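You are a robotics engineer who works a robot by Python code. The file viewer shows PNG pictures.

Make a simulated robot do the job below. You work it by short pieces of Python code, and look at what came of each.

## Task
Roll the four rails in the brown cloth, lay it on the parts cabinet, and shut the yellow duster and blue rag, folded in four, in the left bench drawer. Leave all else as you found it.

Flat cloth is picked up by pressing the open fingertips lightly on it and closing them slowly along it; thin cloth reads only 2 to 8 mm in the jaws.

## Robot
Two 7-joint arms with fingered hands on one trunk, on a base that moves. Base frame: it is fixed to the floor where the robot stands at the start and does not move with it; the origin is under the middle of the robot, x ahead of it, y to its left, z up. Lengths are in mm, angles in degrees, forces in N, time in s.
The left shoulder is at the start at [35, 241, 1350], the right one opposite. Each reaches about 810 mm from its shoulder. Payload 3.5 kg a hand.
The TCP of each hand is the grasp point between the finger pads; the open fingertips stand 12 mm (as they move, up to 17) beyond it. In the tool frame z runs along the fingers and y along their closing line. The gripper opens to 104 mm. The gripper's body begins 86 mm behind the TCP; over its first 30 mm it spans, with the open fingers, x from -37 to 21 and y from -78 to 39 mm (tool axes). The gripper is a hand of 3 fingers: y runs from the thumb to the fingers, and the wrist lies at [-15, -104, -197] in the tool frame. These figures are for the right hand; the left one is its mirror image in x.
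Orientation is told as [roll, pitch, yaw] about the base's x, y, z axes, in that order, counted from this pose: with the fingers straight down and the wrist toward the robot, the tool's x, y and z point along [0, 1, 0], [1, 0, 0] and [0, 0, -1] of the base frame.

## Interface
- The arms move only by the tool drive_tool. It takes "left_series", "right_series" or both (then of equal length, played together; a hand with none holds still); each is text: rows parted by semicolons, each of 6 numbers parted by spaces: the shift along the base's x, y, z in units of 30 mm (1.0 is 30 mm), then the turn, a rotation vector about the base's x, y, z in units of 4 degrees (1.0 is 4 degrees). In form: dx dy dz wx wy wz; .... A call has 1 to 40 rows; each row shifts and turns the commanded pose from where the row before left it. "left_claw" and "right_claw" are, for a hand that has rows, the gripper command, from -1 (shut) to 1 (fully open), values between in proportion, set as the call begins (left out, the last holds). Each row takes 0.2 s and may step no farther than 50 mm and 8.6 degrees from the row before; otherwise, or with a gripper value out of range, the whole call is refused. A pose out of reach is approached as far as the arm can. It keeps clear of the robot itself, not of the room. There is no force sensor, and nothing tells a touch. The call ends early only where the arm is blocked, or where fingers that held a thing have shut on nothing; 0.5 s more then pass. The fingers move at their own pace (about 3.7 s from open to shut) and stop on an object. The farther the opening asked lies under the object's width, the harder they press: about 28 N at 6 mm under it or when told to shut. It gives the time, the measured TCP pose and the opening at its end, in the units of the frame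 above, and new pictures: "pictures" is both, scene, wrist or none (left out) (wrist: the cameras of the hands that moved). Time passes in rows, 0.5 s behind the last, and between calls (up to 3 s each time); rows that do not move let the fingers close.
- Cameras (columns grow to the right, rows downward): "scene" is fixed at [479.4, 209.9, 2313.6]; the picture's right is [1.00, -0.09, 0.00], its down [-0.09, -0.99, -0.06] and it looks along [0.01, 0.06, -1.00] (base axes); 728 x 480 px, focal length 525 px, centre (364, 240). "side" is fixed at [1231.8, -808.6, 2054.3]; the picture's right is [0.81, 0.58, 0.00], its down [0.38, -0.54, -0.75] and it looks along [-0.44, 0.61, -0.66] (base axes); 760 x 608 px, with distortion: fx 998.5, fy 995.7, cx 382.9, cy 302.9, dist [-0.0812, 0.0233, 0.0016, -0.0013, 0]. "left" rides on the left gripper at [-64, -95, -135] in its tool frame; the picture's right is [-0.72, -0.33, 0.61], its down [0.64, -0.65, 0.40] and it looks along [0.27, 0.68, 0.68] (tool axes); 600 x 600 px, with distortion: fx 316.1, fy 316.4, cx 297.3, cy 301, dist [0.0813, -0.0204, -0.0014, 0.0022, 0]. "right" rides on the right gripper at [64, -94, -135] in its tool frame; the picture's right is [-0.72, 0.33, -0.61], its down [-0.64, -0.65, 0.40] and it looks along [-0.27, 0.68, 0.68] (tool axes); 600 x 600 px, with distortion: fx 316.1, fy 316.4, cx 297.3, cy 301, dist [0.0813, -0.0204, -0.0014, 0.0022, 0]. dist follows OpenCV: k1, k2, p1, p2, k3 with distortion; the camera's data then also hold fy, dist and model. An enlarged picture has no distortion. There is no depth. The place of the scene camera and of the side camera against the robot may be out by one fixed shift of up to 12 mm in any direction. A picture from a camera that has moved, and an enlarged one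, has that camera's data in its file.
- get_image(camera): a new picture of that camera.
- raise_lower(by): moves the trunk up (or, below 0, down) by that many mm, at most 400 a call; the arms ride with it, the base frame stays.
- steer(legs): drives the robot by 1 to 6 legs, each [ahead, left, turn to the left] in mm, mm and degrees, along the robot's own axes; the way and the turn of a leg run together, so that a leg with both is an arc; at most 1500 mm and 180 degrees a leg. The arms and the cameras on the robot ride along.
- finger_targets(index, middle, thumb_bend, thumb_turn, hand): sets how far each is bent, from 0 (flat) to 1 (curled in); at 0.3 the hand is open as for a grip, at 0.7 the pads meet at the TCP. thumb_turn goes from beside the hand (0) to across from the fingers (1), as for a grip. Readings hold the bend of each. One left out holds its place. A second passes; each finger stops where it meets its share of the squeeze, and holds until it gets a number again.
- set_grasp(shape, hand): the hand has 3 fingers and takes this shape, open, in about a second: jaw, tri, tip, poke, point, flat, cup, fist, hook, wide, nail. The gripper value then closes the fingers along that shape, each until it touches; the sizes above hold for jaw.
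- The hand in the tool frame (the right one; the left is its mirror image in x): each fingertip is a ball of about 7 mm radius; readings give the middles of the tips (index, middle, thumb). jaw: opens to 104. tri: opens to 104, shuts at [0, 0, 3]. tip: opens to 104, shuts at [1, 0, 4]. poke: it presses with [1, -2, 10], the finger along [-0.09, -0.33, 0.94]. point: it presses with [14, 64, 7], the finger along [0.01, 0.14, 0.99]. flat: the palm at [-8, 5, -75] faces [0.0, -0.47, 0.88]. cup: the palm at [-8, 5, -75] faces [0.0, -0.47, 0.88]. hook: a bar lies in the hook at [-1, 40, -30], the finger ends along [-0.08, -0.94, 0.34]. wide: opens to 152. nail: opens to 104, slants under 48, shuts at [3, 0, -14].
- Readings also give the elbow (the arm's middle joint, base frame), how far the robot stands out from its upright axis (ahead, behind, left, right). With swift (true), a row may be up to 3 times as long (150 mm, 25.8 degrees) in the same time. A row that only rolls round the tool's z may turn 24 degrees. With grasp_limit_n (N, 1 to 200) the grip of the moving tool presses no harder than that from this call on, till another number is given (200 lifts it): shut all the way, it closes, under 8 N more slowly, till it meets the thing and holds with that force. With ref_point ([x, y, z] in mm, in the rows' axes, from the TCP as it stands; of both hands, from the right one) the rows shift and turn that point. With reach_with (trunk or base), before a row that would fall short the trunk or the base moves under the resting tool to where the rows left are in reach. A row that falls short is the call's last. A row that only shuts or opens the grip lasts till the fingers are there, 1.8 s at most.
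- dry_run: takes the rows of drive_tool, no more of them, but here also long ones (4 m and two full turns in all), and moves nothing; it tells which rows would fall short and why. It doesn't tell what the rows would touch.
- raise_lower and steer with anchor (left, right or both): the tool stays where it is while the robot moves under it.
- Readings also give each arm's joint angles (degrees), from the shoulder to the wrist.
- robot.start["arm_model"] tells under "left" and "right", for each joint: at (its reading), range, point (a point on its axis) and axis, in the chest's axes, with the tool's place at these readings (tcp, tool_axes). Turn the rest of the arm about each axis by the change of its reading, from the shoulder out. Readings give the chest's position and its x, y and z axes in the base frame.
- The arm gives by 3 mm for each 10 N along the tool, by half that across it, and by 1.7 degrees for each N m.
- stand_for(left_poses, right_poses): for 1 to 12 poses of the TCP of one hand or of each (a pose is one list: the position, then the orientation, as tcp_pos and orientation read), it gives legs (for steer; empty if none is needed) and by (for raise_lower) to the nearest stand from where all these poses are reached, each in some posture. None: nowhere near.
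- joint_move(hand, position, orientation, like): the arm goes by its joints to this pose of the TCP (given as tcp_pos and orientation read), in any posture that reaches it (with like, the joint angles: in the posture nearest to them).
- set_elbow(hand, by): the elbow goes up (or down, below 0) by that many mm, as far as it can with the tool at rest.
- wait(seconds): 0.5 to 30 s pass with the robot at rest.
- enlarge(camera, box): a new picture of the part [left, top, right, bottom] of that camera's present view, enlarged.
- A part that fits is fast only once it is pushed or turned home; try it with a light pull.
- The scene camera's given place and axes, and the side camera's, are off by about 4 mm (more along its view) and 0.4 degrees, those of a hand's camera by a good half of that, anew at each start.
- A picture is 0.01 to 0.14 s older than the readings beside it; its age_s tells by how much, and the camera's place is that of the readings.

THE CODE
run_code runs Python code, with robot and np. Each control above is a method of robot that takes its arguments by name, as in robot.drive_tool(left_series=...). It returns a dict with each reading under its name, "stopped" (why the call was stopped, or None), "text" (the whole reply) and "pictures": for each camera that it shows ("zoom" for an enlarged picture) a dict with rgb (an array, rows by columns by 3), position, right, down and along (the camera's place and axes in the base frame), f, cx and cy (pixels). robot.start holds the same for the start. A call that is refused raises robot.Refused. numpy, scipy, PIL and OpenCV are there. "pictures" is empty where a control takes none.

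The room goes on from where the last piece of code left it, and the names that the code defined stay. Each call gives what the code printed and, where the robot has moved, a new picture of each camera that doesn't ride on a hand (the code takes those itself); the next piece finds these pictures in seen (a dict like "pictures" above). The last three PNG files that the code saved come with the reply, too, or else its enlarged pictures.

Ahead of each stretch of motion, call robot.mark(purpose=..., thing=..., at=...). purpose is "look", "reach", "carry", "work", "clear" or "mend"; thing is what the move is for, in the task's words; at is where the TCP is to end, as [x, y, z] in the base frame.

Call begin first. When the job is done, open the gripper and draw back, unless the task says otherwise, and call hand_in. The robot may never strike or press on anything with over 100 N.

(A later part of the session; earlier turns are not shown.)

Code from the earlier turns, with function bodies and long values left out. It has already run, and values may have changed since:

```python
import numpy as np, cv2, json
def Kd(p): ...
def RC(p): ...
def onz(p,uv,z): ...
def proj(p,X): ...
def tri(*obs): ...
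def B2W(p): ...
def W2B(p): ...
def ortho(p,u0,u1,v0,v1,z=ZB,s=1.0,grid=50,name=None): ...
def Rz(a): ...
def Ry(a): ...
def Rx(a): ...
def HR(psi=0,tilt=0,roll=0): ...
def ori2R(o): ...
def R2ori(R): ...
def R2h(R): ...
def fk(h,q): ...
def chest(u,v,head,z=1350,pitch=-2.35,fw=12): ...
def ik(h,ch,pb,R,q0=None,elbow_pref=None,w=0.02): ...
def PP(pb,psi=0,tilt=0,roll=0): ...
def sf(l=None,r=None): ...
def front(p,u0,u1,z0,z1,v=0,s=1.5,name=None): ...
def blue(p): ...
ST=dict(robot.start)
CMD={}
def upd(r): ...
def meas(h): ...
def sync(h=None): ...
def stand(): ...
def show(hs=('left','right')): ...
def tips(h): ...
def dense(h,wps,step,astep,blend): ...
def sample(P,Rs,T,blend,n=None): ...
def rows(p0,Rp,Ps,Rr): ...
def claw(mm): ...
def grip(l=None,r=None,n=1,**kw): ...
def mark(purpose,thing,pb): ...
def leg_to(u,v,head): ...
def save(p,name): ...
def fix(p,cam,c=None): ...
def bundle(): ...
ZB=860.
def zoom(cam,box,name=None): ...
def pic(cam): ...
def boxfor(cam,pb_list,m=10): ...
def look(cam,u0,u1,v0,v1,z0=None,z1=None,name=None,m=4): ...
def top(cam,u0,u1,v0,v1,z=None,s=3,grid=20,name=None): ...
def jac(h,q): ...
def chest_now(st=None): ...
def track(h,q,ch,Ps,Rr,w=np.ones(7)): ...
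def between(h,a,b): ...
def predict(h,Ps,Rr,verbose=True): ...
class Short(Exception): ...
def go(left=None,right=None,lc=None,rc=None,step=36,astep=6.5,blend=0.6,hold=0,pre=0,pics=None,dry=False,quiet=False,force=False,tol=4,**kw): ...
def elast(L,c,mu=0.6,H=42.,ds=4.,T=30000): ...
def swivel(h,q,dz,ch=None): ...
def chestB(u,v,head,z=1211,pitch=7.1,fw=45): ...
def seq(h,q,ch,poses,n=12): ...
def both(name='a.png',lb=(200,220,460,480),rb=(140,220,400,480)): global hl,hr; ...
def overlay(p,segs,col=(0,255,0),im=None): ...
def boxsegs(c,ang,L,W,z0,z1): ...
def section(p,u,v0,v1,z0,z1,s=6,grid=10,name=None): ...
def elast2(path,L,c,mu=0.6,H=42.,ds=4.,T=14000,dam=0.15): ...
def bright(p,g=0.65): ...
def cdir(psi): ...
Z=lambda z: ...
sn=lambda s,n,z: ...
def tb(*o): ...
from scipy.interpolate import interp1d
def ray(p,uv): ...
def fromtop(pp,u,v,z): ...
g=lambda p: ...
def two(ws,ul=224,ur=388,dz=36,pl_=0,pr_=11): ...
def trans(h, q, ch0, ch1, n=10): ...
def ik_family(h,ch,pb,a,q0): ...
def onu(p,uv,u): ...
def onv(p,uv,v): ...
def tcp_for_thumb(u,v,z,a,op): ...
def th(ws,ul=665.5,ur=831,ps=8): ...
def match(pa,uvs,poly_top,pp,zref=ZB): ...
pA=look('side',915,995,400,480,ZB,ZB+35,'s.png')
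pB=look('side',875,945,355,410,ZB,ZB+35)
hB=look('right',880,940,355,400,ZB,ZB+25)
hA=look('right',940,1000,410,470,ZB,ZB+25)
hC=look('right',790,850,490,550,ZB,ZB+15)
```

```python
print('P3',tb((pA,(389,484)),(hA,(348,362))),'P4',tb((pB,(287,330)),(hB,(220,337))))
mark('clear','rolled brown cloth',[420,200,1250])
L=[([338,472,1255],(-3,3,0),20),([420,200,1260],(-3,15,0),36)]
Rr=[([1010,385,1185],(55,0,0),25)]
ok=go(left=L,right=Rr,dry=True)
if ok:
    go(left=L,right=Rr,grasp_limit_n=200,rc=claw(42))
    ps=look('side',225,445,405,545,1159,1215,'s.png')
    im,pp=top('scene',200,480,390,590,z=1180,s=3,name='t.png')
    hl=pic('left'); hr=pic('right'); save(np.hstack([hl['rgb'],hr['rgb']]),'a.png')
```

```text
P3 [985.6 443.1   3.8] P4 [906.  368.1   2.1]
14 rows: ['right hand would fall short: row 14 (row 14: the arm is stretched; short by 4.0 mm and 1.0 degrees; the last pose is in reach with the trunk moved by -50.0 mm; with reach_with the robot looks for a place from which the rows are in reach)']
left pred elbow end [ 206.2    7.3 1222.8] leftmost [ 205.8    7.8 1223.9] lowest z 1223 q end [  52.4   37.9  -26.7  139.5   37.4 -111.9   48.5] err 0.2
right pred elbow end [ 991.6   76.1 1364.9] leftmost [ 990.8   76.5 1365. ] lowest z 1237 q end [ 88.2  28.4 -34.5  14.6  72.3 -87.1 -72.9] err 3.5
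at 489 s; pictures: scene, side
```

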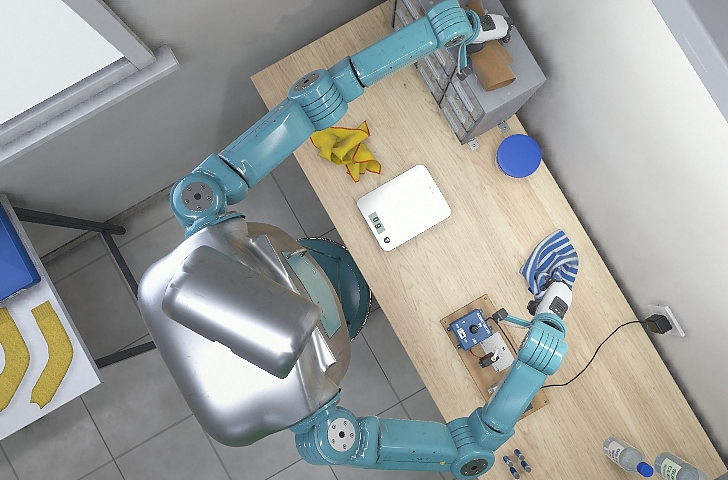

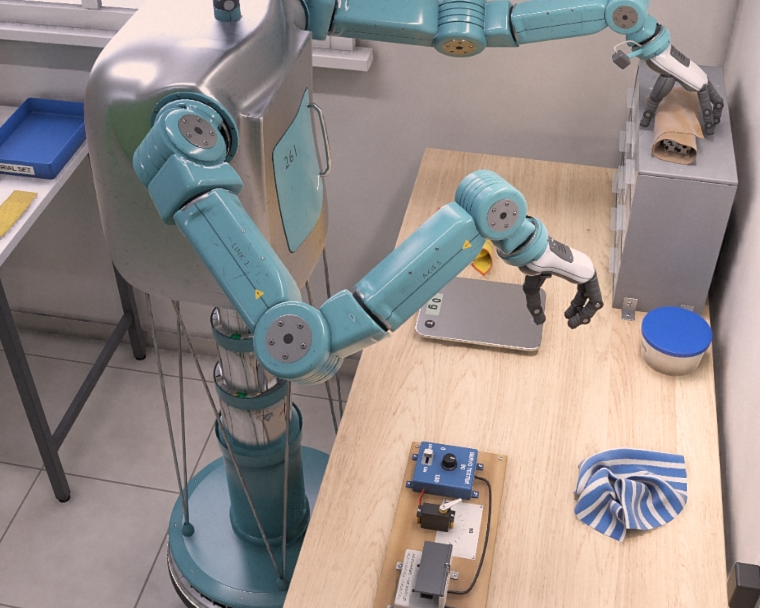

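```python
mark('clear','rolled brown cloth',[440,270,1260])
L=[([338,472,1255],(-3,3,0),20),([440,270,1260],(-3,20,0),36)]
ok=go(left=L,dry=True)
if ok:
    go(left=L,grasp_limit_n=200)
    ps=look('side',225,445,405,545,1159,1215,'s.png')
    im,pp=top('scene',200,480,390,590,z=1180,s=3,name='t.png')
    hl=look('left',215,455,410,540,1159,1210,'a.png')
```

```text
12 rows: ['every row is in reach']
left pred elbow end [ 228.2   22.2 1219.5] leftmost [ 227.9   23.6 1222. ] lowest z 1220 q end [  54.3   33.4  -32.6  127.4   27.1 -100.5   43.8] err 0.2
left tcp [ 439.7  269.5 1260.1] ang [-3.  19.9 -0. ] open 94.4 elbow [ 227.4   22.6 1220. ] q [  54.5   33.6  -32.7  127.4   27.4 -100.6   44. ] err [-0.3 -0.5  0.1]
stand [ 623.6 -230.7   -0.1] chest [ 622.1 -217.8 1360.3] t 491.7 stopped None
at 492 s; pictures: scene, side, s.png, t.png, a.png
```

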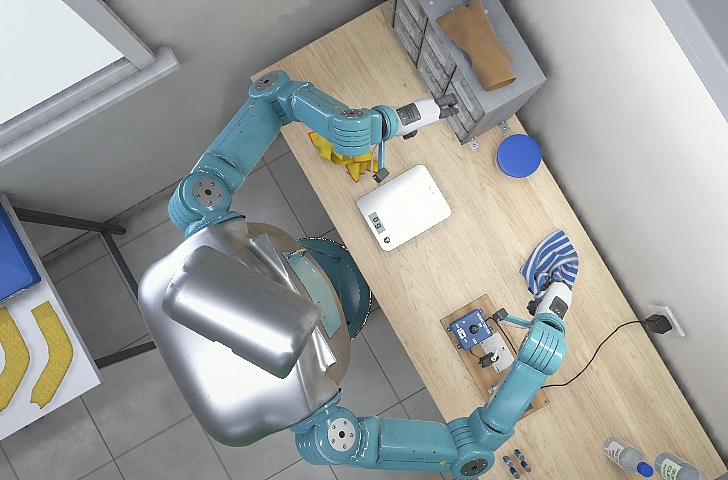

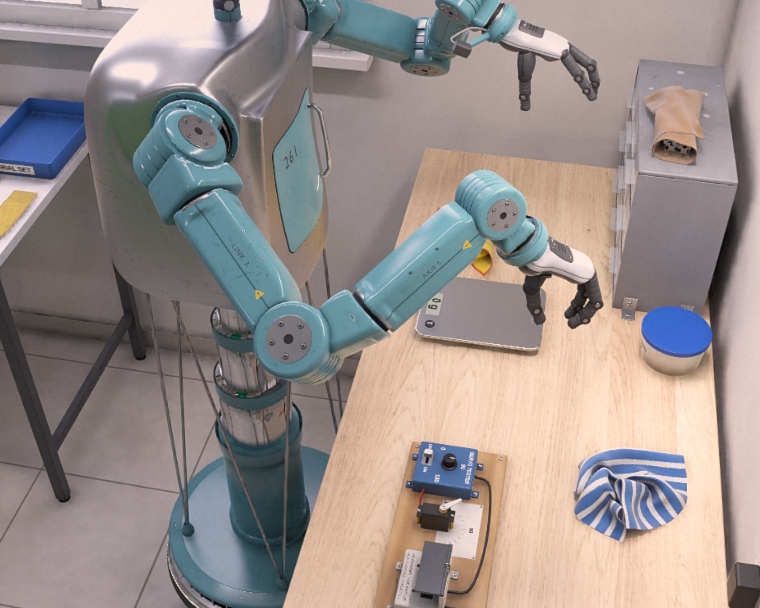

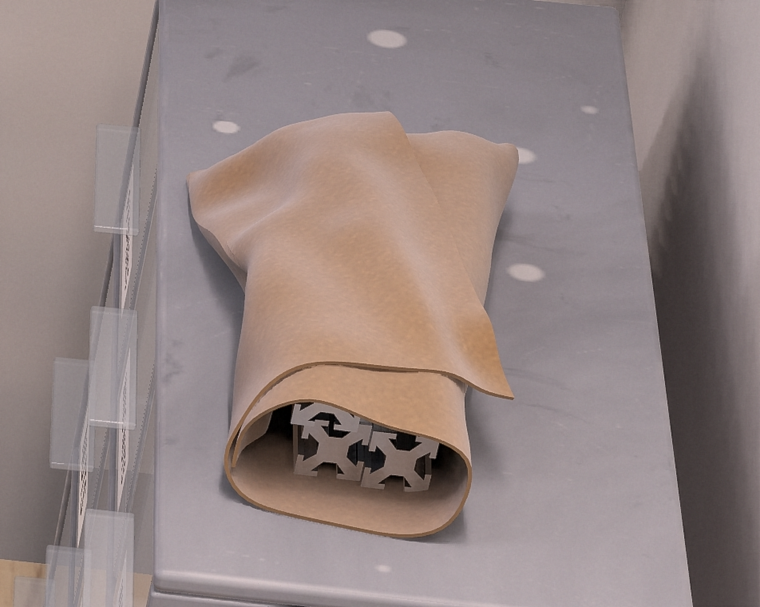

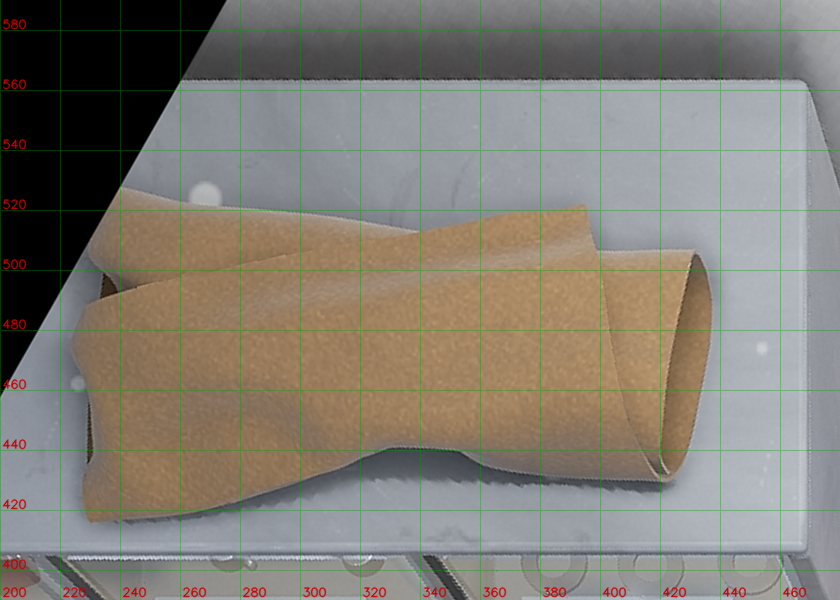

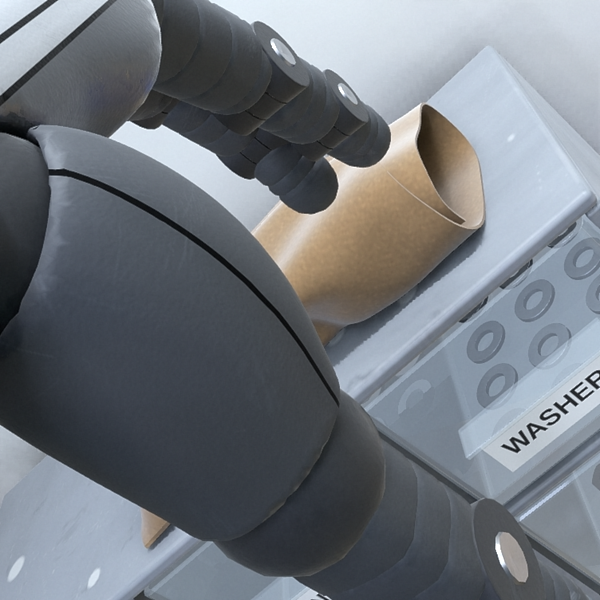

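```python
q=np.array(ST['right_joint angles'])
for st in [(770,-230,15),(740,-230,20),(700,-230,25)]:
    ch=chestB(*st)
    print(st)
    seq('right',q,ch,[('pre',[985,420,960],(65,0,0)),('grip',[958,464,874],(75,0,0)),('lift',[900,300,1180],(20,0,0))])
```

```text
(770, -230, 15)
right pre q [ 57.   47.2 -26.3  70.3  79.9 -81.6 -45.6] elbow [1144.2  124.2 1090.2] min u 1123 wrist [1086.   389.6 1157.3] err 0.0
right grip q [ 71.1  29.1 -32.   25.3  77.6 -77.3 -79.5] elbow [1048.6  175.  1111.9] min u 1049 wrist [1062.7  451.6 1071.3] err 0.2
right lift q [  81.7   47.8  -32.7  116.    66.9 -112.1   42.4] elbow [1136.2  155.6 1174.9] min u 1089 wrist [ 949.9  207.  1377.3] err 0.0
(740, -230, 20)
right pre q [ 47.3  57.8 -19.   73.3  86.1 -80.6 -48. ] elbow [1134.7  120.6 1097.5] min u 1067 wrist [1086.   389.6 1157.3] err 0.0
right grip q [ 62.1  41.  -26.9  37.1  80.9 -79.8 -77. ] elbow [1049.5  173.  1094. ] min u 1050 wrist [1062.8  451.6 1071.3] err 0.2
right lift q [  73.9   59.5  -22.   120.4   71.9 -112.3   40.4] elbow [1128.2  150.3 1169.2] min u 1082 wrist [ 949.9  207.  1377.3] err 0.0
(700, -230, 25)
right pre q [ 31.3  69.   -7.7  72.6  95.8 -78.1 -54.1] elbow [1114.3  113.8 1118.5] min u 999 wrist [1086.   389.5 1157.3] err 0.1
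right grip q [ 54.4  51.1 -20.6  39.1  85.3 -81.9 -80.6] elbow [1028.4  174.8 1094.3] min u 1028 wrist [1062.8  451.6 1071.3] err 0.0
right lift q [  8.4  91.8  34.6 122.6  88.2 -90.   37.7] elbow [1153.6   78.5 1234.8] min u 1062 wrist [ 949.9  207.  1377.3] err 0.1
at 492 s; pictures: none, as the robot has not moved
```

```python
mark('reach','blue rag',[958,464,874])
r=robot.steer(legs=[leg_to(765,-230,20)[0]]); upd(r); print(r['stopped'])
r=robot.raise_lower(by=-150); upd(r); sync(); show(); print(r['stopped'])
im,pp=top('scene',880,1020,350,520,z=ZB+10,s=4,grid=10,name='t.png')
pA=look('side',915,995,400,490,ZB,ZB+35,'s.png')
hr=look('right',800,1000,360,540,ZB,ZB+35,'a.png')
```

```text
None
left tcp [ 415.4  176.  1111.1] ang [17.3 19.9 -0. ] open 94.4 elbow [ 320.7  -94.  1038. ] q [  53.5   26.8  -24.4  134.2   22.8 -109.6   37.4] err [0. 0. 0.]
right tcp [ 809.2  359.2 1029.8] ang [36.5 -0.  -0.1] open 27.5 elbow [1077.2  158.6 1069. ] q [ 54.6  41.7 -27.  110.3  50.7 -92.9  21.4] err [0. 0. 0.]
stand [ 762.8 -227.    20.2] chest [ 745.8 -188.2 1210.6] t 496.2 stopped None
None
at 496 s; pictures: scene, side, t.png, s.png, a.png
```

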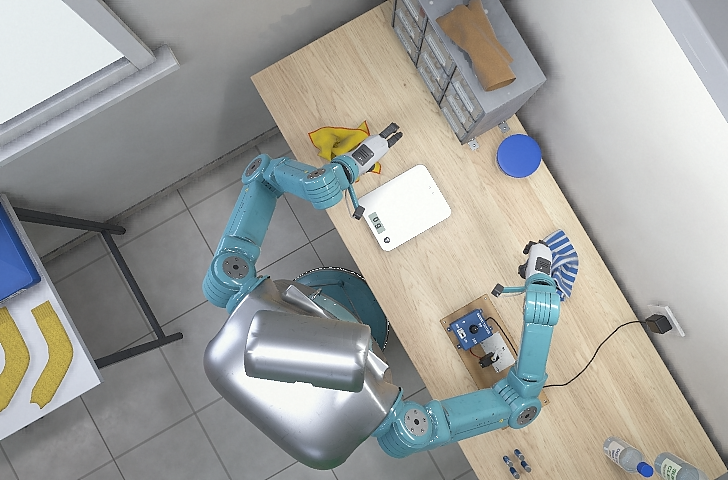

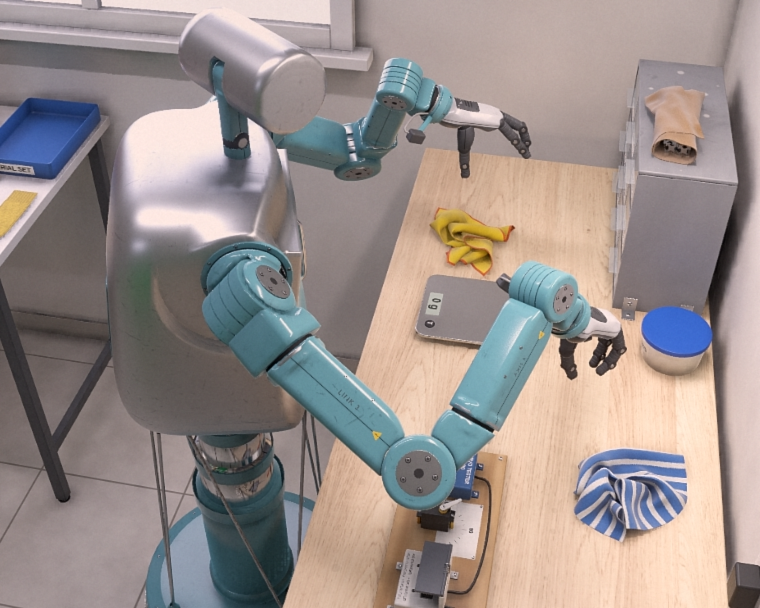

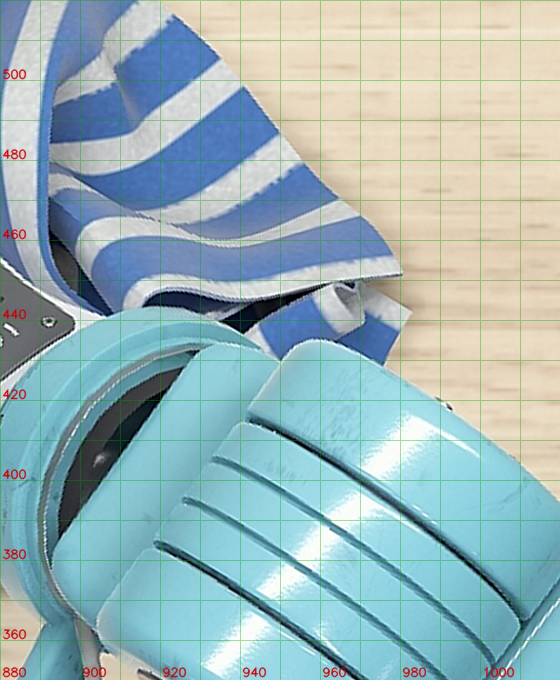

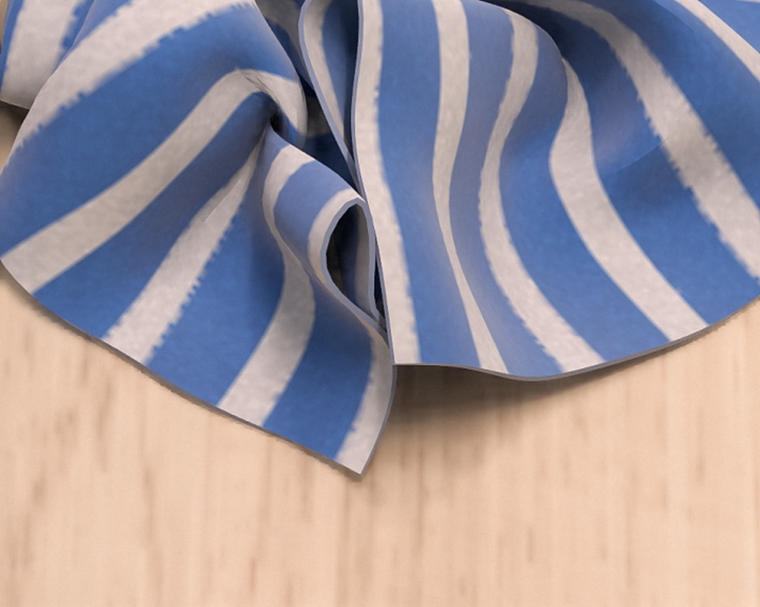

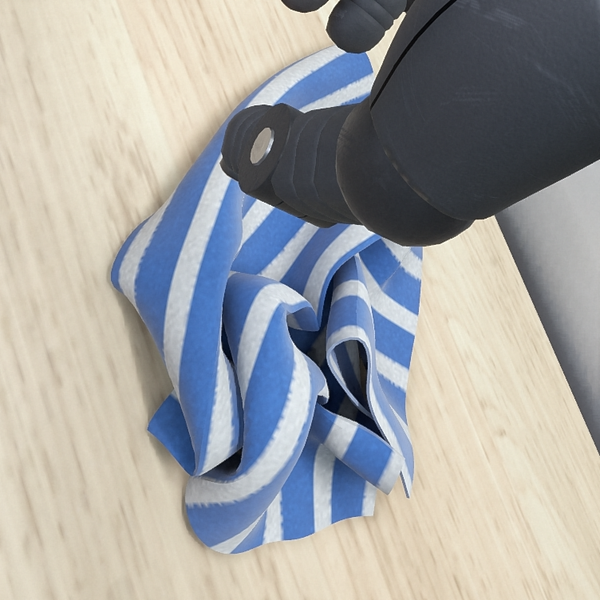

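```python
print('P2',tb((pp,fromtop(pp,980.5,451.5,ZB+10)),(pA,(394,364))),tb((hr,(409,497)),(pA,(394,364))))
poly=[(980.5,451.5),(976,458),(970,468),(957,481),(948,490),(940,499),(933,506),(920,518)]
print('striped edge'); _=match(pA,[(420,365),(450,367),(505,374),(540,380),(605,364),(660,347),(710,326),(758,298)],poly,pp,ZB+10)
poly=[(980.5,451.5),(968,450),(950,447),(935,444.5),(925,446),(918,446),(914,442)]
print('white edge'); _=match(pA,[(390,330),(380,280),(368,220),(357,170),(358,100),(360,40)],poly,pp,ZB+10)
print('loop top',tb((hr,(395,490)),(pA,(352,199))), tb((pp,fromtop(pp,965,449,ZB+10)),(pA,(352,199))))
poly=[(970,466),(955,461),(940,458.5),(925,461),(912,465)]
print('2nd white'); _=match(pA,[(492,372),(470,310),(447,240),(441,170),(450,90),(452,20)],poly,pp,ZB+10)
poly=[(955,480),(940,471),(925,466),(910,468),(895,476)]
print('3rd white'); _=match(pA,[(585,366),(540,310),(500,240),(490,170),(515,90),(525,30)],poly,pp,ZB+10)
```

```text
P2 [976.5 445.9  27.5] [977.2 445.5  28.2]
striped edge
(420, 365) [974.3 450.7  25.5] miss 0.2
(450, 367) [971.4 456.6  22.5] miss 0.2
(505, 374) [966.7 467.5  17. ] miss 0.1
(540, 380) [962.6 474.8  11.5] miss 0.2
(605, 364) [952.3 487.7   6. ] miss 0.2
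(660, 347) [944.  498.4   3. ] miss 0.1
(710, 326) [935.7 508.1   1. ] miss 0.1
(758, 298) [926.5 517.3   0. ] miss 0.0
white edge
(390, 330) [974.4 443.8  34.5] miss 0.1
(380, 280) [972.1 440.2  45.5] miss 0.3
(368, 220) [969.2 435.9  58.5] miss 0.6
(357, 170) [966.6 432.3  69. ] miss 1.0
(358, 100) [925.1 436.6  38. ] miss 0.1
(360, 40) [914.8 436.   43. ] miss 0.0
loop top [959.4 430.8  48.2] [956.5 435.8  48.5]
2nd white
(492, 372) [967.9 464.9  18.5] miss 1.6
(470, 310) [935.8 464.6  -5.5] miss 0.0
(447, 240) [951.4 453.9  34. ] miss 0.0
(441, 170) [953.5 449.2  56.5] miss 0.0
(450, 90) [916.9 454.   35. ] miss 0.1
(452, 20) [908.7 452.6  45.5] miss 0.1
3rd white
(585, 366) [955.  483.6   8. ] miss 3.0
(540, 310) [946.9 474.7  12. ] miss 0.0
(500, 240) [929.2 467.8   8.5] miss 0.0
(490, 170) [928.7 462.7  28. ] miss 0.0
(515, 90) [941.7 460.5  68. ] miss 0.1
(525, 30) [893.7 469.1  28. ] miss 0.1
at 496 s; pictures: none, as the robot has not moved
```

```python
aP=(70,48,0)
T=tcp_for_thumb(958.5,463,8.5,aP,24); print(T)
d=np.array([np.sin(np.radians(70)),-np.cos(np.radians(70)),0])
pre=T+42*d+[0,0,18]; print(pre)
q=np.array(ST['right_joint angles'])
for z,p,fw in((1211,7.1,42),(1141,10.3,56)):
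    ch=chestB(763,-227,20.2,z=z,pitch=p,fw=fw)
    seq('right',q,ch,[('mid',[980,420,985],(60,30,0)),('pre',pre,aP),('grip',T,aP),('lift',[900,330,1100],(35,10,0))])
go(right=[([980,420,985],(60,30,0)),(pre,aP),(T,aP)],dry=True)
```

```text
[947.7 466.3 885.9]
[987.2 452.  903.9]
right mid q [ 21.9  52.2   9.2  82.5 101.6 -64.6 -56.4] elbow [1168.3   66.4 1040.6] min u 1099 wrist [1151.3  338.6 1103.7] err 0.0
right pre q [  59.7   40.4    1.3    5.2  107.8  -92.2 -113. ] elbow [1082.2  169.2 1092.2] min u 1082 wrist [1194.4  388.9  960.1] err 4.6
right grip q [  53.7   36.     2.5   15.7  109.2  -85.  -109.4] elbow [1066.7  160.1 1062.3] min u 1067 wrist [1153.2  398.8  944.5] err 6.0
right lift q [ 44.6  67.  -12.5 124.8  67.8 -80.1  25.3] elbow [1192.   100.5 1127.6] min u 1090 wrist [ 991.   226.4 1276.2] err 0.2
right mid q [ 27.4  55.3  14.6  89.1  99.7 -70.4 -45.7] elbow [1173.2   84.9  987.4] min u 1096 wrist [1151.3  338.6 1103.7] err 0.0
right pre q [ 40.6  42.8  13.2  49.9 111.8 -84.8 -85.5] elbow [1113.5  124.7  964.4] min u 1114 wrist [1195.8  392.2  958.3] err 0.0
right grip q [ 43.5  38.6  10.2  47.9 109.3 -81.3 -87.5] elbow [1090.6  135.1  958.2] min u 1091 wrist [1156.3  406.5  940.4] err 0.0
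right lift q [ 65.2  65.3 -15.5 122.2  75.  -91.8  26.4] elbow [1173.8  137.5 1083.8] min u 1107 wrist [ 991.   226.4 1276.2] err 0.0
13 rows: ['right hand would fall short: row 12 (row 12: the arm is stretched; short by 24.0 mm and 1.0 degrees; the last pose is in reach with the trunk moved by -100.0 mm; with reach_with the robot looks for a place from which the rows are in reach)']
right pred elbow end [1066.6  156.2 1057.3] leftmost [1066.6  156.2 1057.3] lowest z 1024 q end [  52.1   36.3    3.4   18.2  109.4  -84.7 -108.1] err 6.9
at 496 s; pictures: scene, side
```

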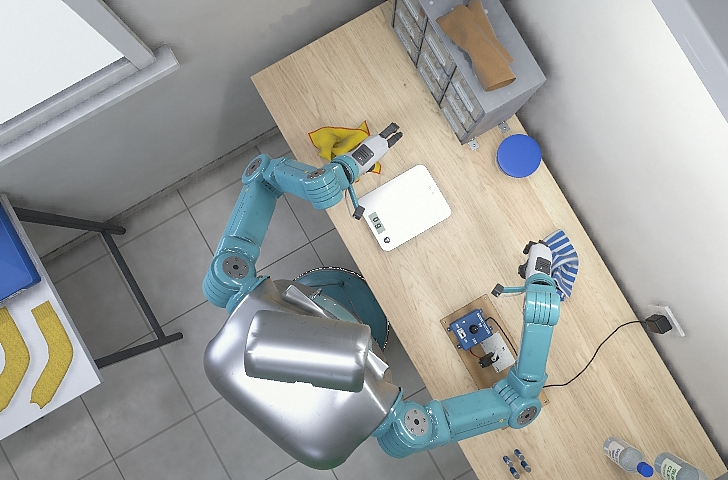

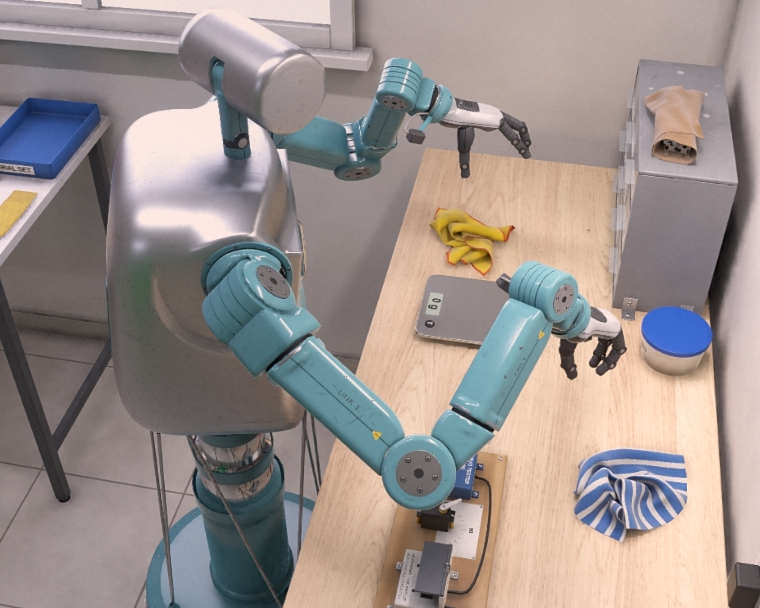

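```python
r=robot.raise_lower(by=-50); upd(r); sync(); show(); print(r['stopped'])
aP=(65,47,0)
T=tcp_for_thumb(958.5,463.5,8.5,aP,24); print(T)
d=np.array([np.sin(np.radians(65)),-np.cos(np.radians(65)),0])
pre=T+42*d+[0,0,22]; print(pre)
go(right=[([960,400,985],(55,25,0)),(pre,aP)],dry=True)
go(right=[([960,400,985],(55,25,0)),(pre,aP),(T,aP)],dry=True)
```

```text
left tcp [ 415.7  175.7 1061.4] ang [17.4 19.9 -0.1] open 94.4 elbow [336.8 -72.8 971. ] q [  53.2   21.9  -20.3  137.6   19.2 -114.4   32.6] err [0. 0. 0.]
right tcp [809.7 359.  979.6] ang [36.5  0.  -0.1] open 27.5 elbow [1080.   167.2 1014. ] q [ 54.9  42.8 -25.2 114.2  51.2 -94.4  22.8] err [0. 0. 0.]
stand [ 762.8 -227.    20.2] chest [ 740.4 -173.7 1160.8] t 497.4 stopped None
None
[947.9 467.9 885.7]
[985.9 450.1 907.7]
11 rows: ['every row is in reach']
right pred elbow end [1115.   102.5  964.7] leftmost [1089.6  161.1 1013.9] lowest z 962 q end [ 31.9  41.7  16.9  58.1 111.4 -77.9 -83.1] err 0.1
12 rows: ['every row is in reach']
right pred elbow end [1090.   117.5  960.3] leftmost [1090.   117.5  960.3] lowest z 960 q end [ 36.5  37.5  12.8  53.8 108.7 -75.1 -86.3] err 0.2
at 497 s; pictures: scene, side
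```

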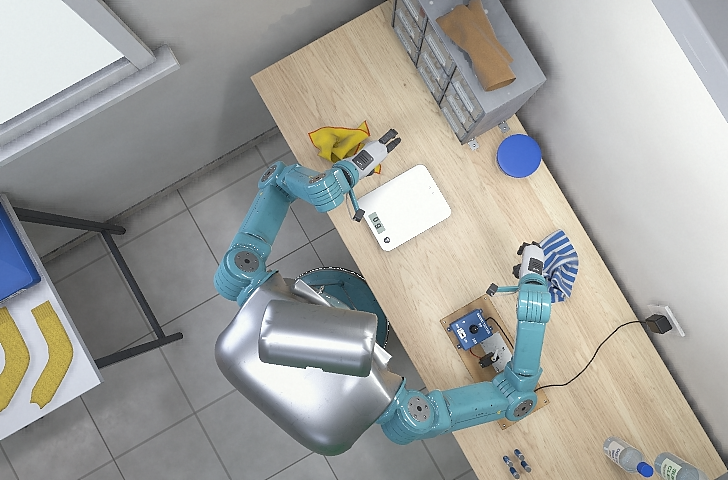

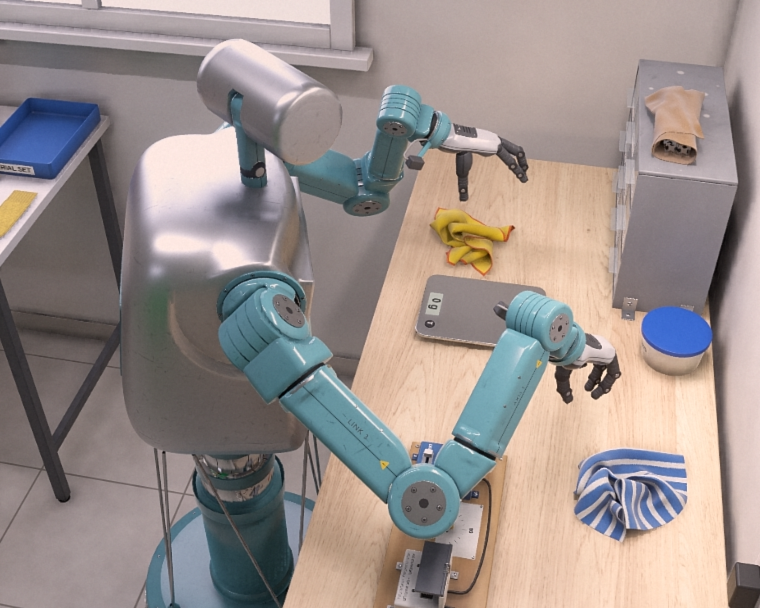

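```python
q=np.array(ST['right_joint angles']); ch=chest_now()
for dz in (90,140):
    q2,e=swivel('right',q,dz,ch); print(dz,q2.round(1),e.round(0))
    seq('right',q2,ch,[('mid',[960,400,985],(55,25,0)),('pre',pre,aP),('grip',T,aP),('lift',[930,400,1020],(50,35,0)),('lift',[880,260,1200],(25,35,0))])
```

```text
90 [ 77.4  58.9 -58.5 114.2  63.3 -75.1  35.1] [1130.  173. 1105.]
right mid q [ 58.   90.4 -55.7 100.9 133.3 -30.7 -51.9] elbow [1232.4   59.  1155.2] min u 1146 wrist [1114.5  310.3 1119.7] err 0.0
right pre q [  35.6   63.4  -29.    58.1  159.7  -61.3 -101. ] elbow [1175.5  102.2 1036.1] min u 1176 wrist [1187.6  372.8  965.9] err 0.1
right grip q [  41.3   56.6  -32.3   53.7  155.4  -59.4 -101.5] elbow [1147.3  120.8 1018.3] min u 1147 wrist [1149.5  390.6  943.9] err 0.0
right lift q [ 24.3  96.6 -26.7 109.8 159.2 -12.8 -70.5] elbow [1234.5   51.5 1185. ] min u 1163 wrist [1092.   283.9 1121.8] err 0.0
right lift q [ 40.6 143.8 -23.3 142.2 163.9   7.4 -25.8] elbow [1169.1  -99.3 1373.9] min u 1155 wrist [1024.7  124.  1286.8] err 30.7
140 [ 97.7  62.3 -83.9 114.2  68.1 -64.9  40. ] [1139.  172. 1155.]
right mid q [ 86.8  90.3 -84.4 100.9 133.  -30.9 -51.7] elbow [1232.4   58.9 1154.4] min u 1154 wrist [1114.5  310.3 1119.7] err 0.0
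right pre q [  36.5   64.   -31.1   58.1  161.5  -61.  -101.9] elbow [1176.6  102.9 1039. ] min u 1177 wrist [1187.6  372.8  965.9] err 0.1
right grip q [  42.    57.2  -34.3   53.7  157.2  -59.1 -102.3] elbow [1148.4  121.5 1020.9] min u 1148 wrist [1149.5  390.6  943.9] err 0.0
right lift q [ 25.   96.4 -27.3 109.8 158.3 -12.9 -69.7] elbow [1234.6   51.4 1184.2] min u 1164 wrist [1092.   283.9 1121.8] err 0.0
right lift q [ 40.6 143.8 -23.3 142.2 163.9   7.4 -25.8] elbow [1169.1  -99.4 1374. ] min u 1155 wrist [1024.7  124.  1286.8] err 30.7
at 497 s; pictures: none, as the robot has not moved
```

```python
r=robot.set_elbow(hand='right',by=80); upd(r); show(['right'])
CMD['right']=(CMD['right'][0]+[0,0,0.3],CMD['right'][1])
go(right=[([930,395,975],(52,20,0)),([985,440,945],(62,38,0))],rc=claw(24))
hr=look('right',920,1000,420,500,ZB,ZB+40,'a.png')
```

```text
right tcp [809.2 359.2 979.1] ang [36.5 -0.1 -0.1] open 27.5 elbow [1127.6  173.1 1097. ] q [ 74.7  57.8 -55.1 114.1  62.4 -76.7  34.3] err [-0.5  0.2 -0.5]
stand [ 762.8 -227.    20.2] chest [ 740.6 -173.8 1161. ] t 498.8 stopped None
right tcp [985.  440.3 943.6] ang [61.8 38.2  0.1] open 22.7 elbow [1209.4   86.9 1095. ] q [ 39.2  77.2 -39.6  75.2 162.  -46.8 -92.2] err [ 0.   0.3 -1.4]
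stand [ 762.8 -227.    20.2] chest [ 740.4 -173.6 1161. ] t 501.2 stopped None
at 501 s; pictures: scene, side, a.png
```

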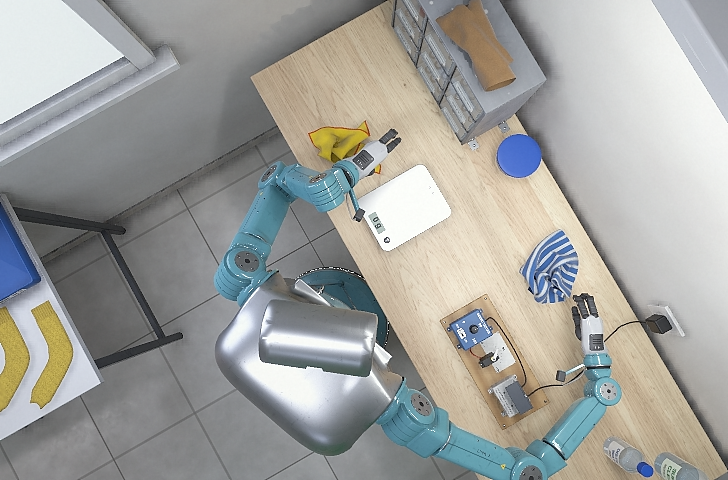

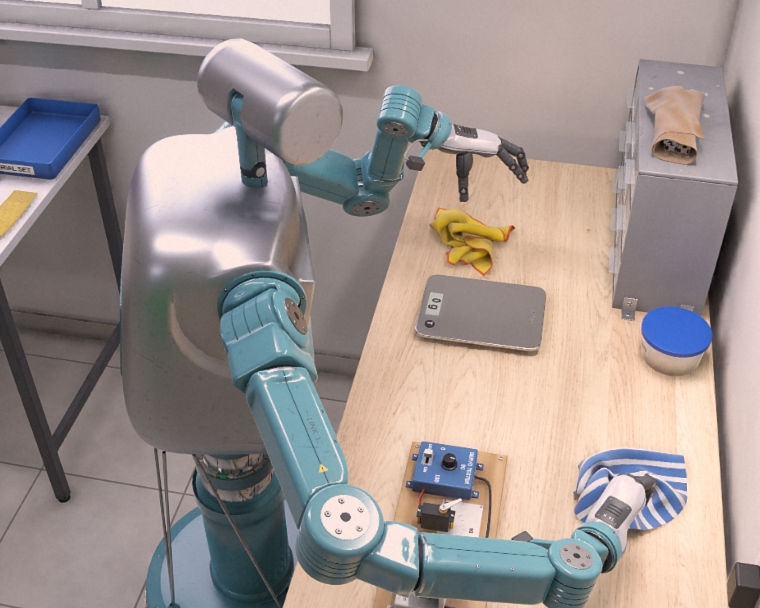

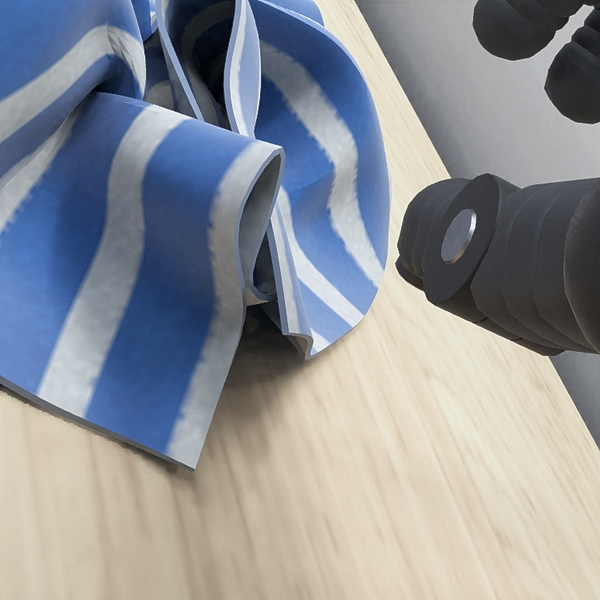

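```python
h1=hr
print('P2',tb((h1,(284,335)),(pA,(394,364))),'P3',tb((h1,(194,470)),(pA,(360,474))),'loop top',tb((h1,(281,148)),(pA,(352,199))))
def epi(pa,uvs,pb,poly):
    poly=np.array(poly,float); pd=interp1d(np.arange(len(poly)),poly,axis=0)(np.linspace(0,len(poly)-1,400)); out=[]
    for uv in uvs:
        zs=np.arange(-3,70,0.25); P=np.array([onz(pa,uv,ZB+z) for z in zs]); qq=proj(pb,P)
        dd=np.linalg.norm(qq[:,None]-pd[None],axis=2).min(1); i=dd.argmin(); b=W2B(P[i])-[0,0,ZB]; out.append(b); print(uv,b.round(1),'miss px %.1f'%dd[i])
    return np.array(out)
print('striped'); E=epi(pA,[(420,365),(450,367),(480,370),(505,374),(540,380),(605,364),(660,347)],h1,[(284,335),(300,335),(309,339),(306,350),(306,360),(322,352),(345,335),(370,305),(385,270),(390,220)])
print('P3 edge'); _=epi(pA,[(372,450),(385,420),(393,385),(392,355),(380,330),(350,300),(330,268),(331,230)],h1,[(194,470),(212,420),(230,370),(243,325),(246,295),(238,250),(241,205),(258,170),(281,148)])
im,pp=top('scene',900,1020,400,520,z=ZB+20,s=5,grid=10,name='t.png')
hz=zoom('right',boxfor('right',[[u,v,z] for u in(950,990) for v in(435,480) for z in(ZB,ZB+45)],4)); save(g(hz),'a.png')
```

```text
P2 [975.1 445.9  25.7] P3 [983.3 443.6   2.1] loop top [954.9 434.6  46.3]
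striped
(420, 365) [974.9 450.6  26.2] miss px 0.1
(450, 367) [971.  456.7  22. ] miss px 0.1
(480, 370) [966.5 463.   16.8] miss px 0.3
(505, 374) [966.2 467.6  16.2] miss px 0.3
(540, 380) [958.4 475.7   6. ] miss px 0.9
(605, 364) [950.2 488.2   3.2] miss px 0.2
(660, 347) [942.6 498.7   1.2] miss px 0.3
P3 edge
(372, 450) [979.1 445.4   4.2] miss px 0.4
(385, 420) [974.1 447.2   7.2] miss px 0.4
(393, 385) [969.5 447.9  12. ] miss px 0.5
(392, 355) [966.3 446.9  16.8] miss px 0.4
(380, 330) [965.1 443.8  22. ] miss px 0.1
(350, 300) [964.6 437.3  28.8] miss px 0.5
(330, 268) [962.5 432.7  34.5] miss px 0.3
(331, 230) [958.1 431.9  40. ] miss px 0.5
at 501 s; pictures: t.png, a.png
```

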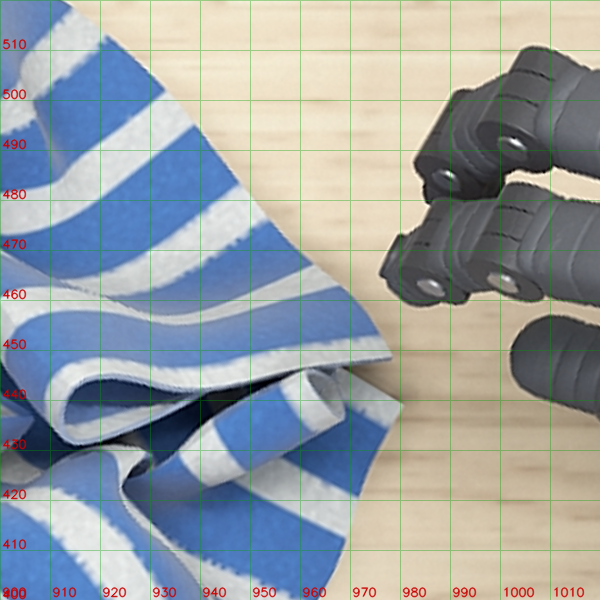

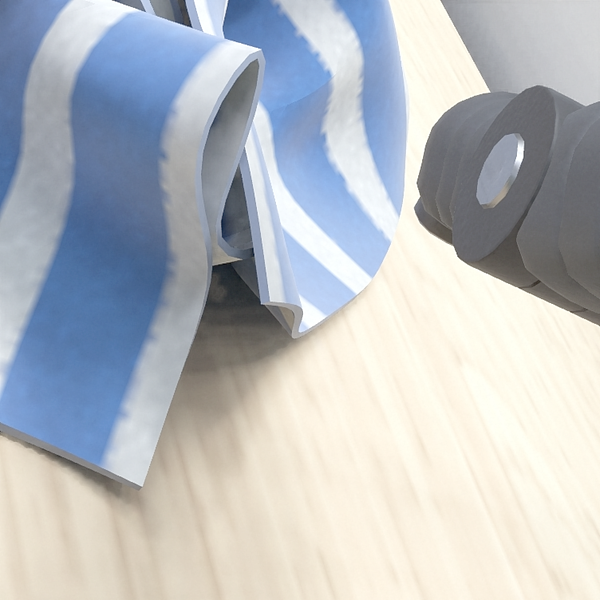

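```python
aP=(66,47,0)
W1=tcp_for_thumb(995,453,24,aP,23); W2=tcp_for_thumb(984,456,11,aP,23)
go(right=[(W1,aP,16),(W2,aP,8)])
print(tips('right')-[0,0,ZB])
hz=zoom('right',boxfor('right',[[u,v,z] for u in(940,1000) for v in(435,480) for z in(ZB,ZB+45)],4)); save(g(hz),'a.png')
im,pp=top('scene',900,1020,400,520,z=ZB+15,s=5,grid=10,name='t.png')
```

```text
right tcp [972.7 459.9 886.5] ang [66.1 46.9  0.1] open 22.7 elbow [1144.3  115.2 1006. ] q [ 37.4  54.1 -18.8  50.7 144.6 -67.  -97.8] err [-0.9 -0.2 -1.3]
stand [ 762.8 -227.    20.2] chest [ 740.4 -173.4 1160.2] t 503.5 stopped None
[[954.5 460.6  37. ]
 [962.5 475.9  38.4]
 [982.6 454.4  10.5]]
at 504 s; pictures: scene, side, a.png, t.png
```

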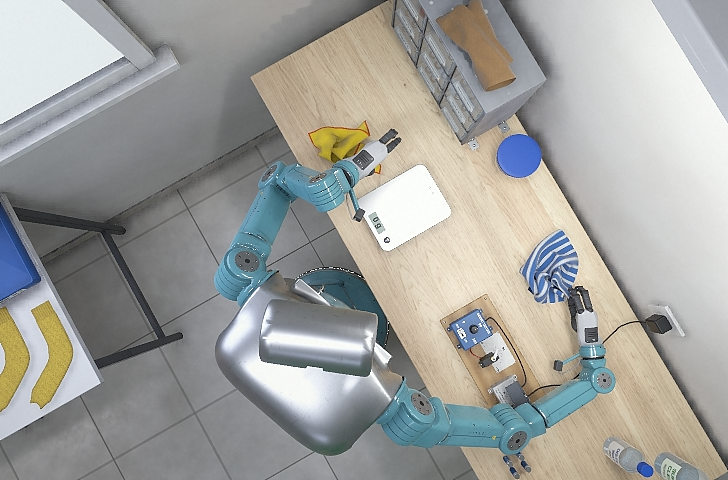

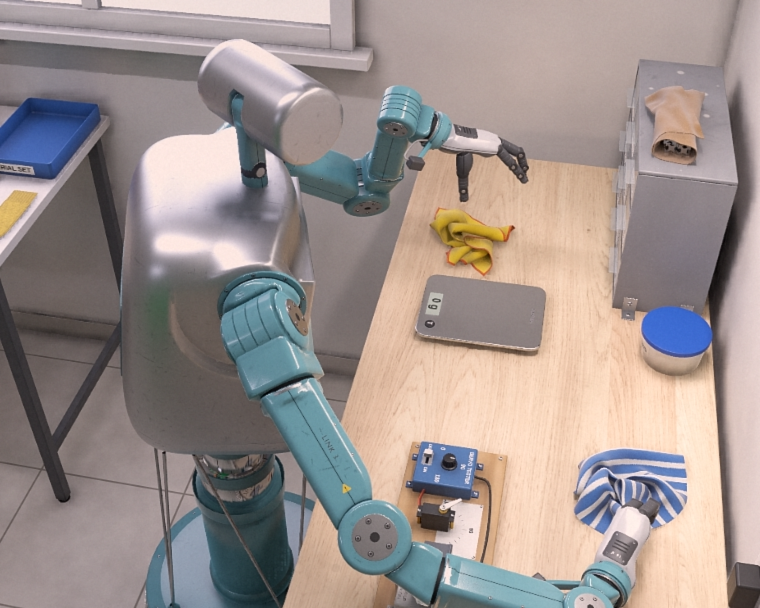

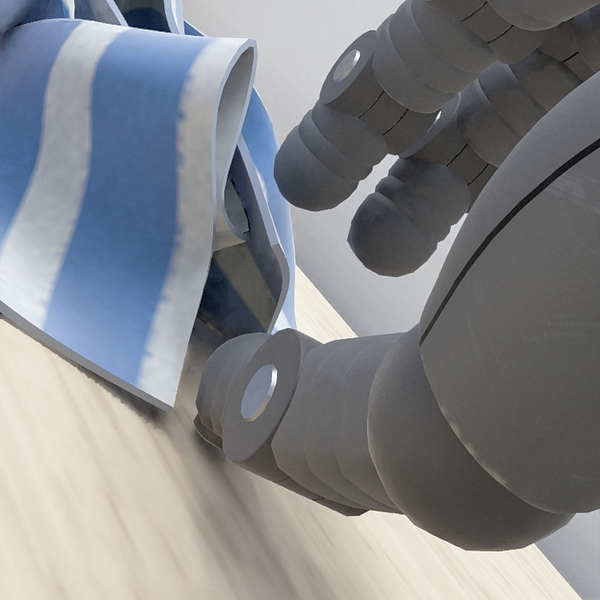

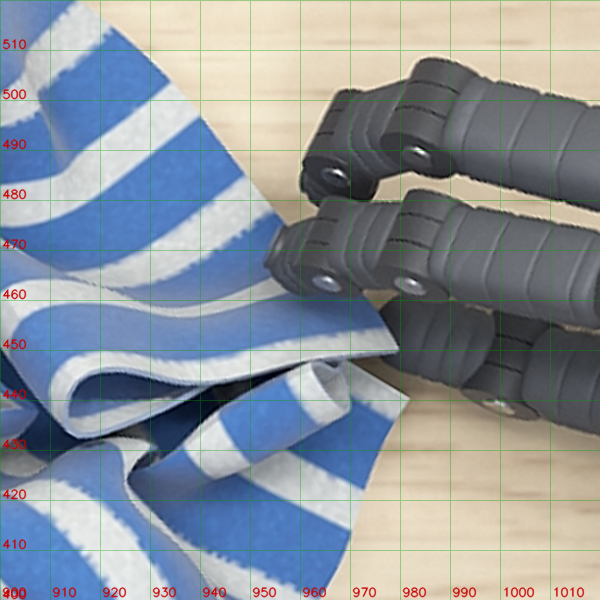

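```python
W3=tcp_for_thumb(972,459,9.8,aP,23); W4=tcp_for_thumb(958.5,460.5,9.3,aP,23)
go(right=[(W3,aP,6),(W4,aP,6)],dry=True)
go(right=[(W3,aP,6),(W4,aP,6)])
print(tips('right')-[0,0,ZB])
hz=zoom('right',boxfor('right',[[u,v,z] for u in(925,990) for v in(435,480) for z in(ZB,ZB+45)],4)); save(g(hz),'a.png')
im,pp=top('scene',900,1020,400,520,z=ZB+15,s=5,grid=10,name='t.png')
```

```text
7 rows: ['every row is in reach']
right pred elbow end [1138.6  117.1 1001.7] leftmost [1138.6  117.1 1001.7] lowest z 1002 q end [ 37.8  52.7 -19.8  53.7 143.5 -63.1 -96.6] err 0.0
right tcp [949.1 464.5 886.1] ang [66.  46.9 -0.1] open 22.7 elbow [1133.9  116.6  996. ] q [ 37.2  50.8 -15.3  53.2 138.9 -64.6 -95. ] err [ 1.  -0.1 -0. ]
stand [ 762.8 -227.    20.2] chest [ 740.6 -174.2 1160.4] t 505.2 stopped None
[[930.9 465.2  36.6]
 [938.9 480.5  38. ]
 [959.  459.   10.1]]
at 505 s; pictures: scene, side, a.png, t.png
```

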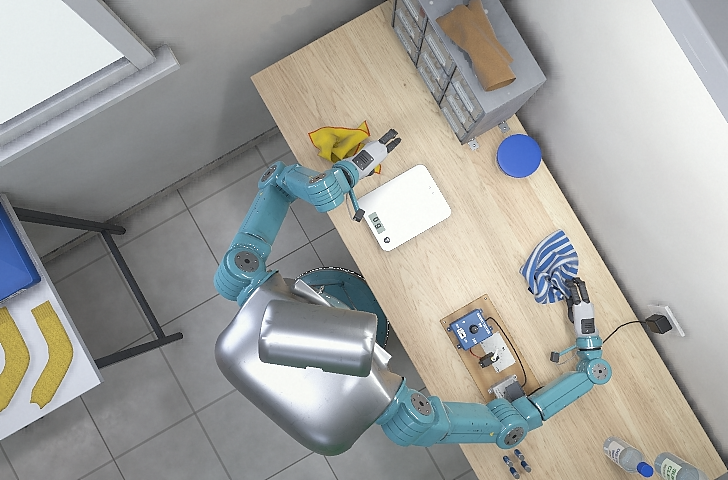

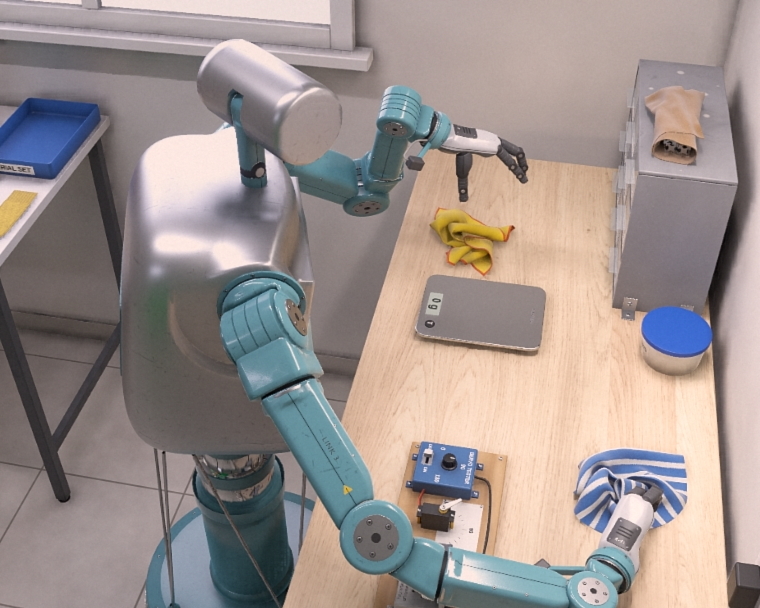

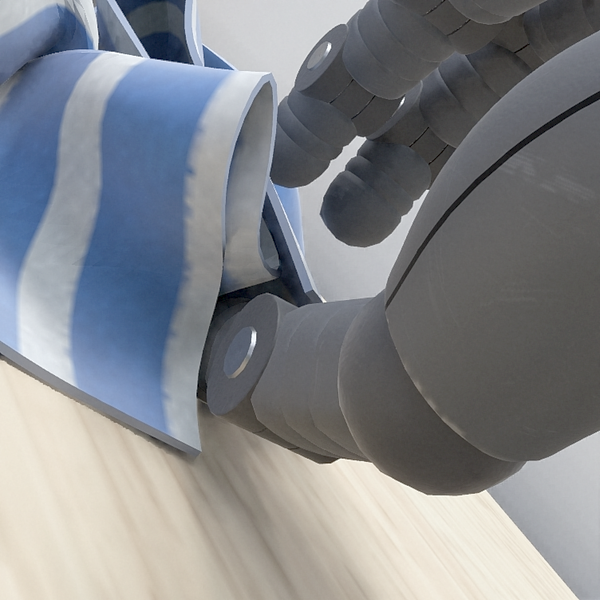

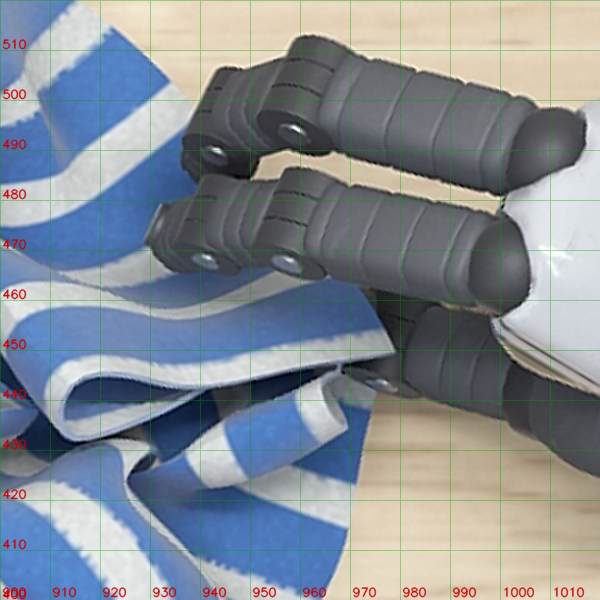

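```python
grip(r=0)
mark('carry','blue rag',[800,150,1230])
t=CMD['right'][0]
go(right=[(t+[8,0,45],aP,10)])
print(tips('right')-[0,0,ZB])
hz=zoom('right',(100,230,420,550)); save(g(hz),'a.png')
im,pp=top('scene',780,1020,350,560,z=ZB+30,s=3,grid=20,name='t.png')
```

```text
right tcp [948.9 464.5 886.1] ang [66.  46.9 -0.1] open 0.0 elbow [1133.  117.  996.] q [ 37.2  50.8 -15.3  53.2 138.9 -64.6 -95. ] err [ 0.8 -0.1 -0. ]
stand [ 762.8 -227.    20.2] chest [ 740.4 -174.2 1160.3] t 507.1 stopped None
right tcp [955.4 464.3 930.6] ang [66.  46.9  0. ] open 0.0 elbow [1151.6  111.9 1011. ] q [ 36.3  55.3 -13.4  60.3 138.8 -62.7 -88.2] err [-0.7 -0.3 -0.5]
stand [ 762.8 -227.    20.2] chest [ 740.4 -173.4 1160.3] t 508.9 stopped None
[[950.7 460.2  68.5]
 [956.8 475.7  68.6]
 [957.7 464.7  64.9]]
at 509 s; pictures: scene, side, a.png, t.png
```

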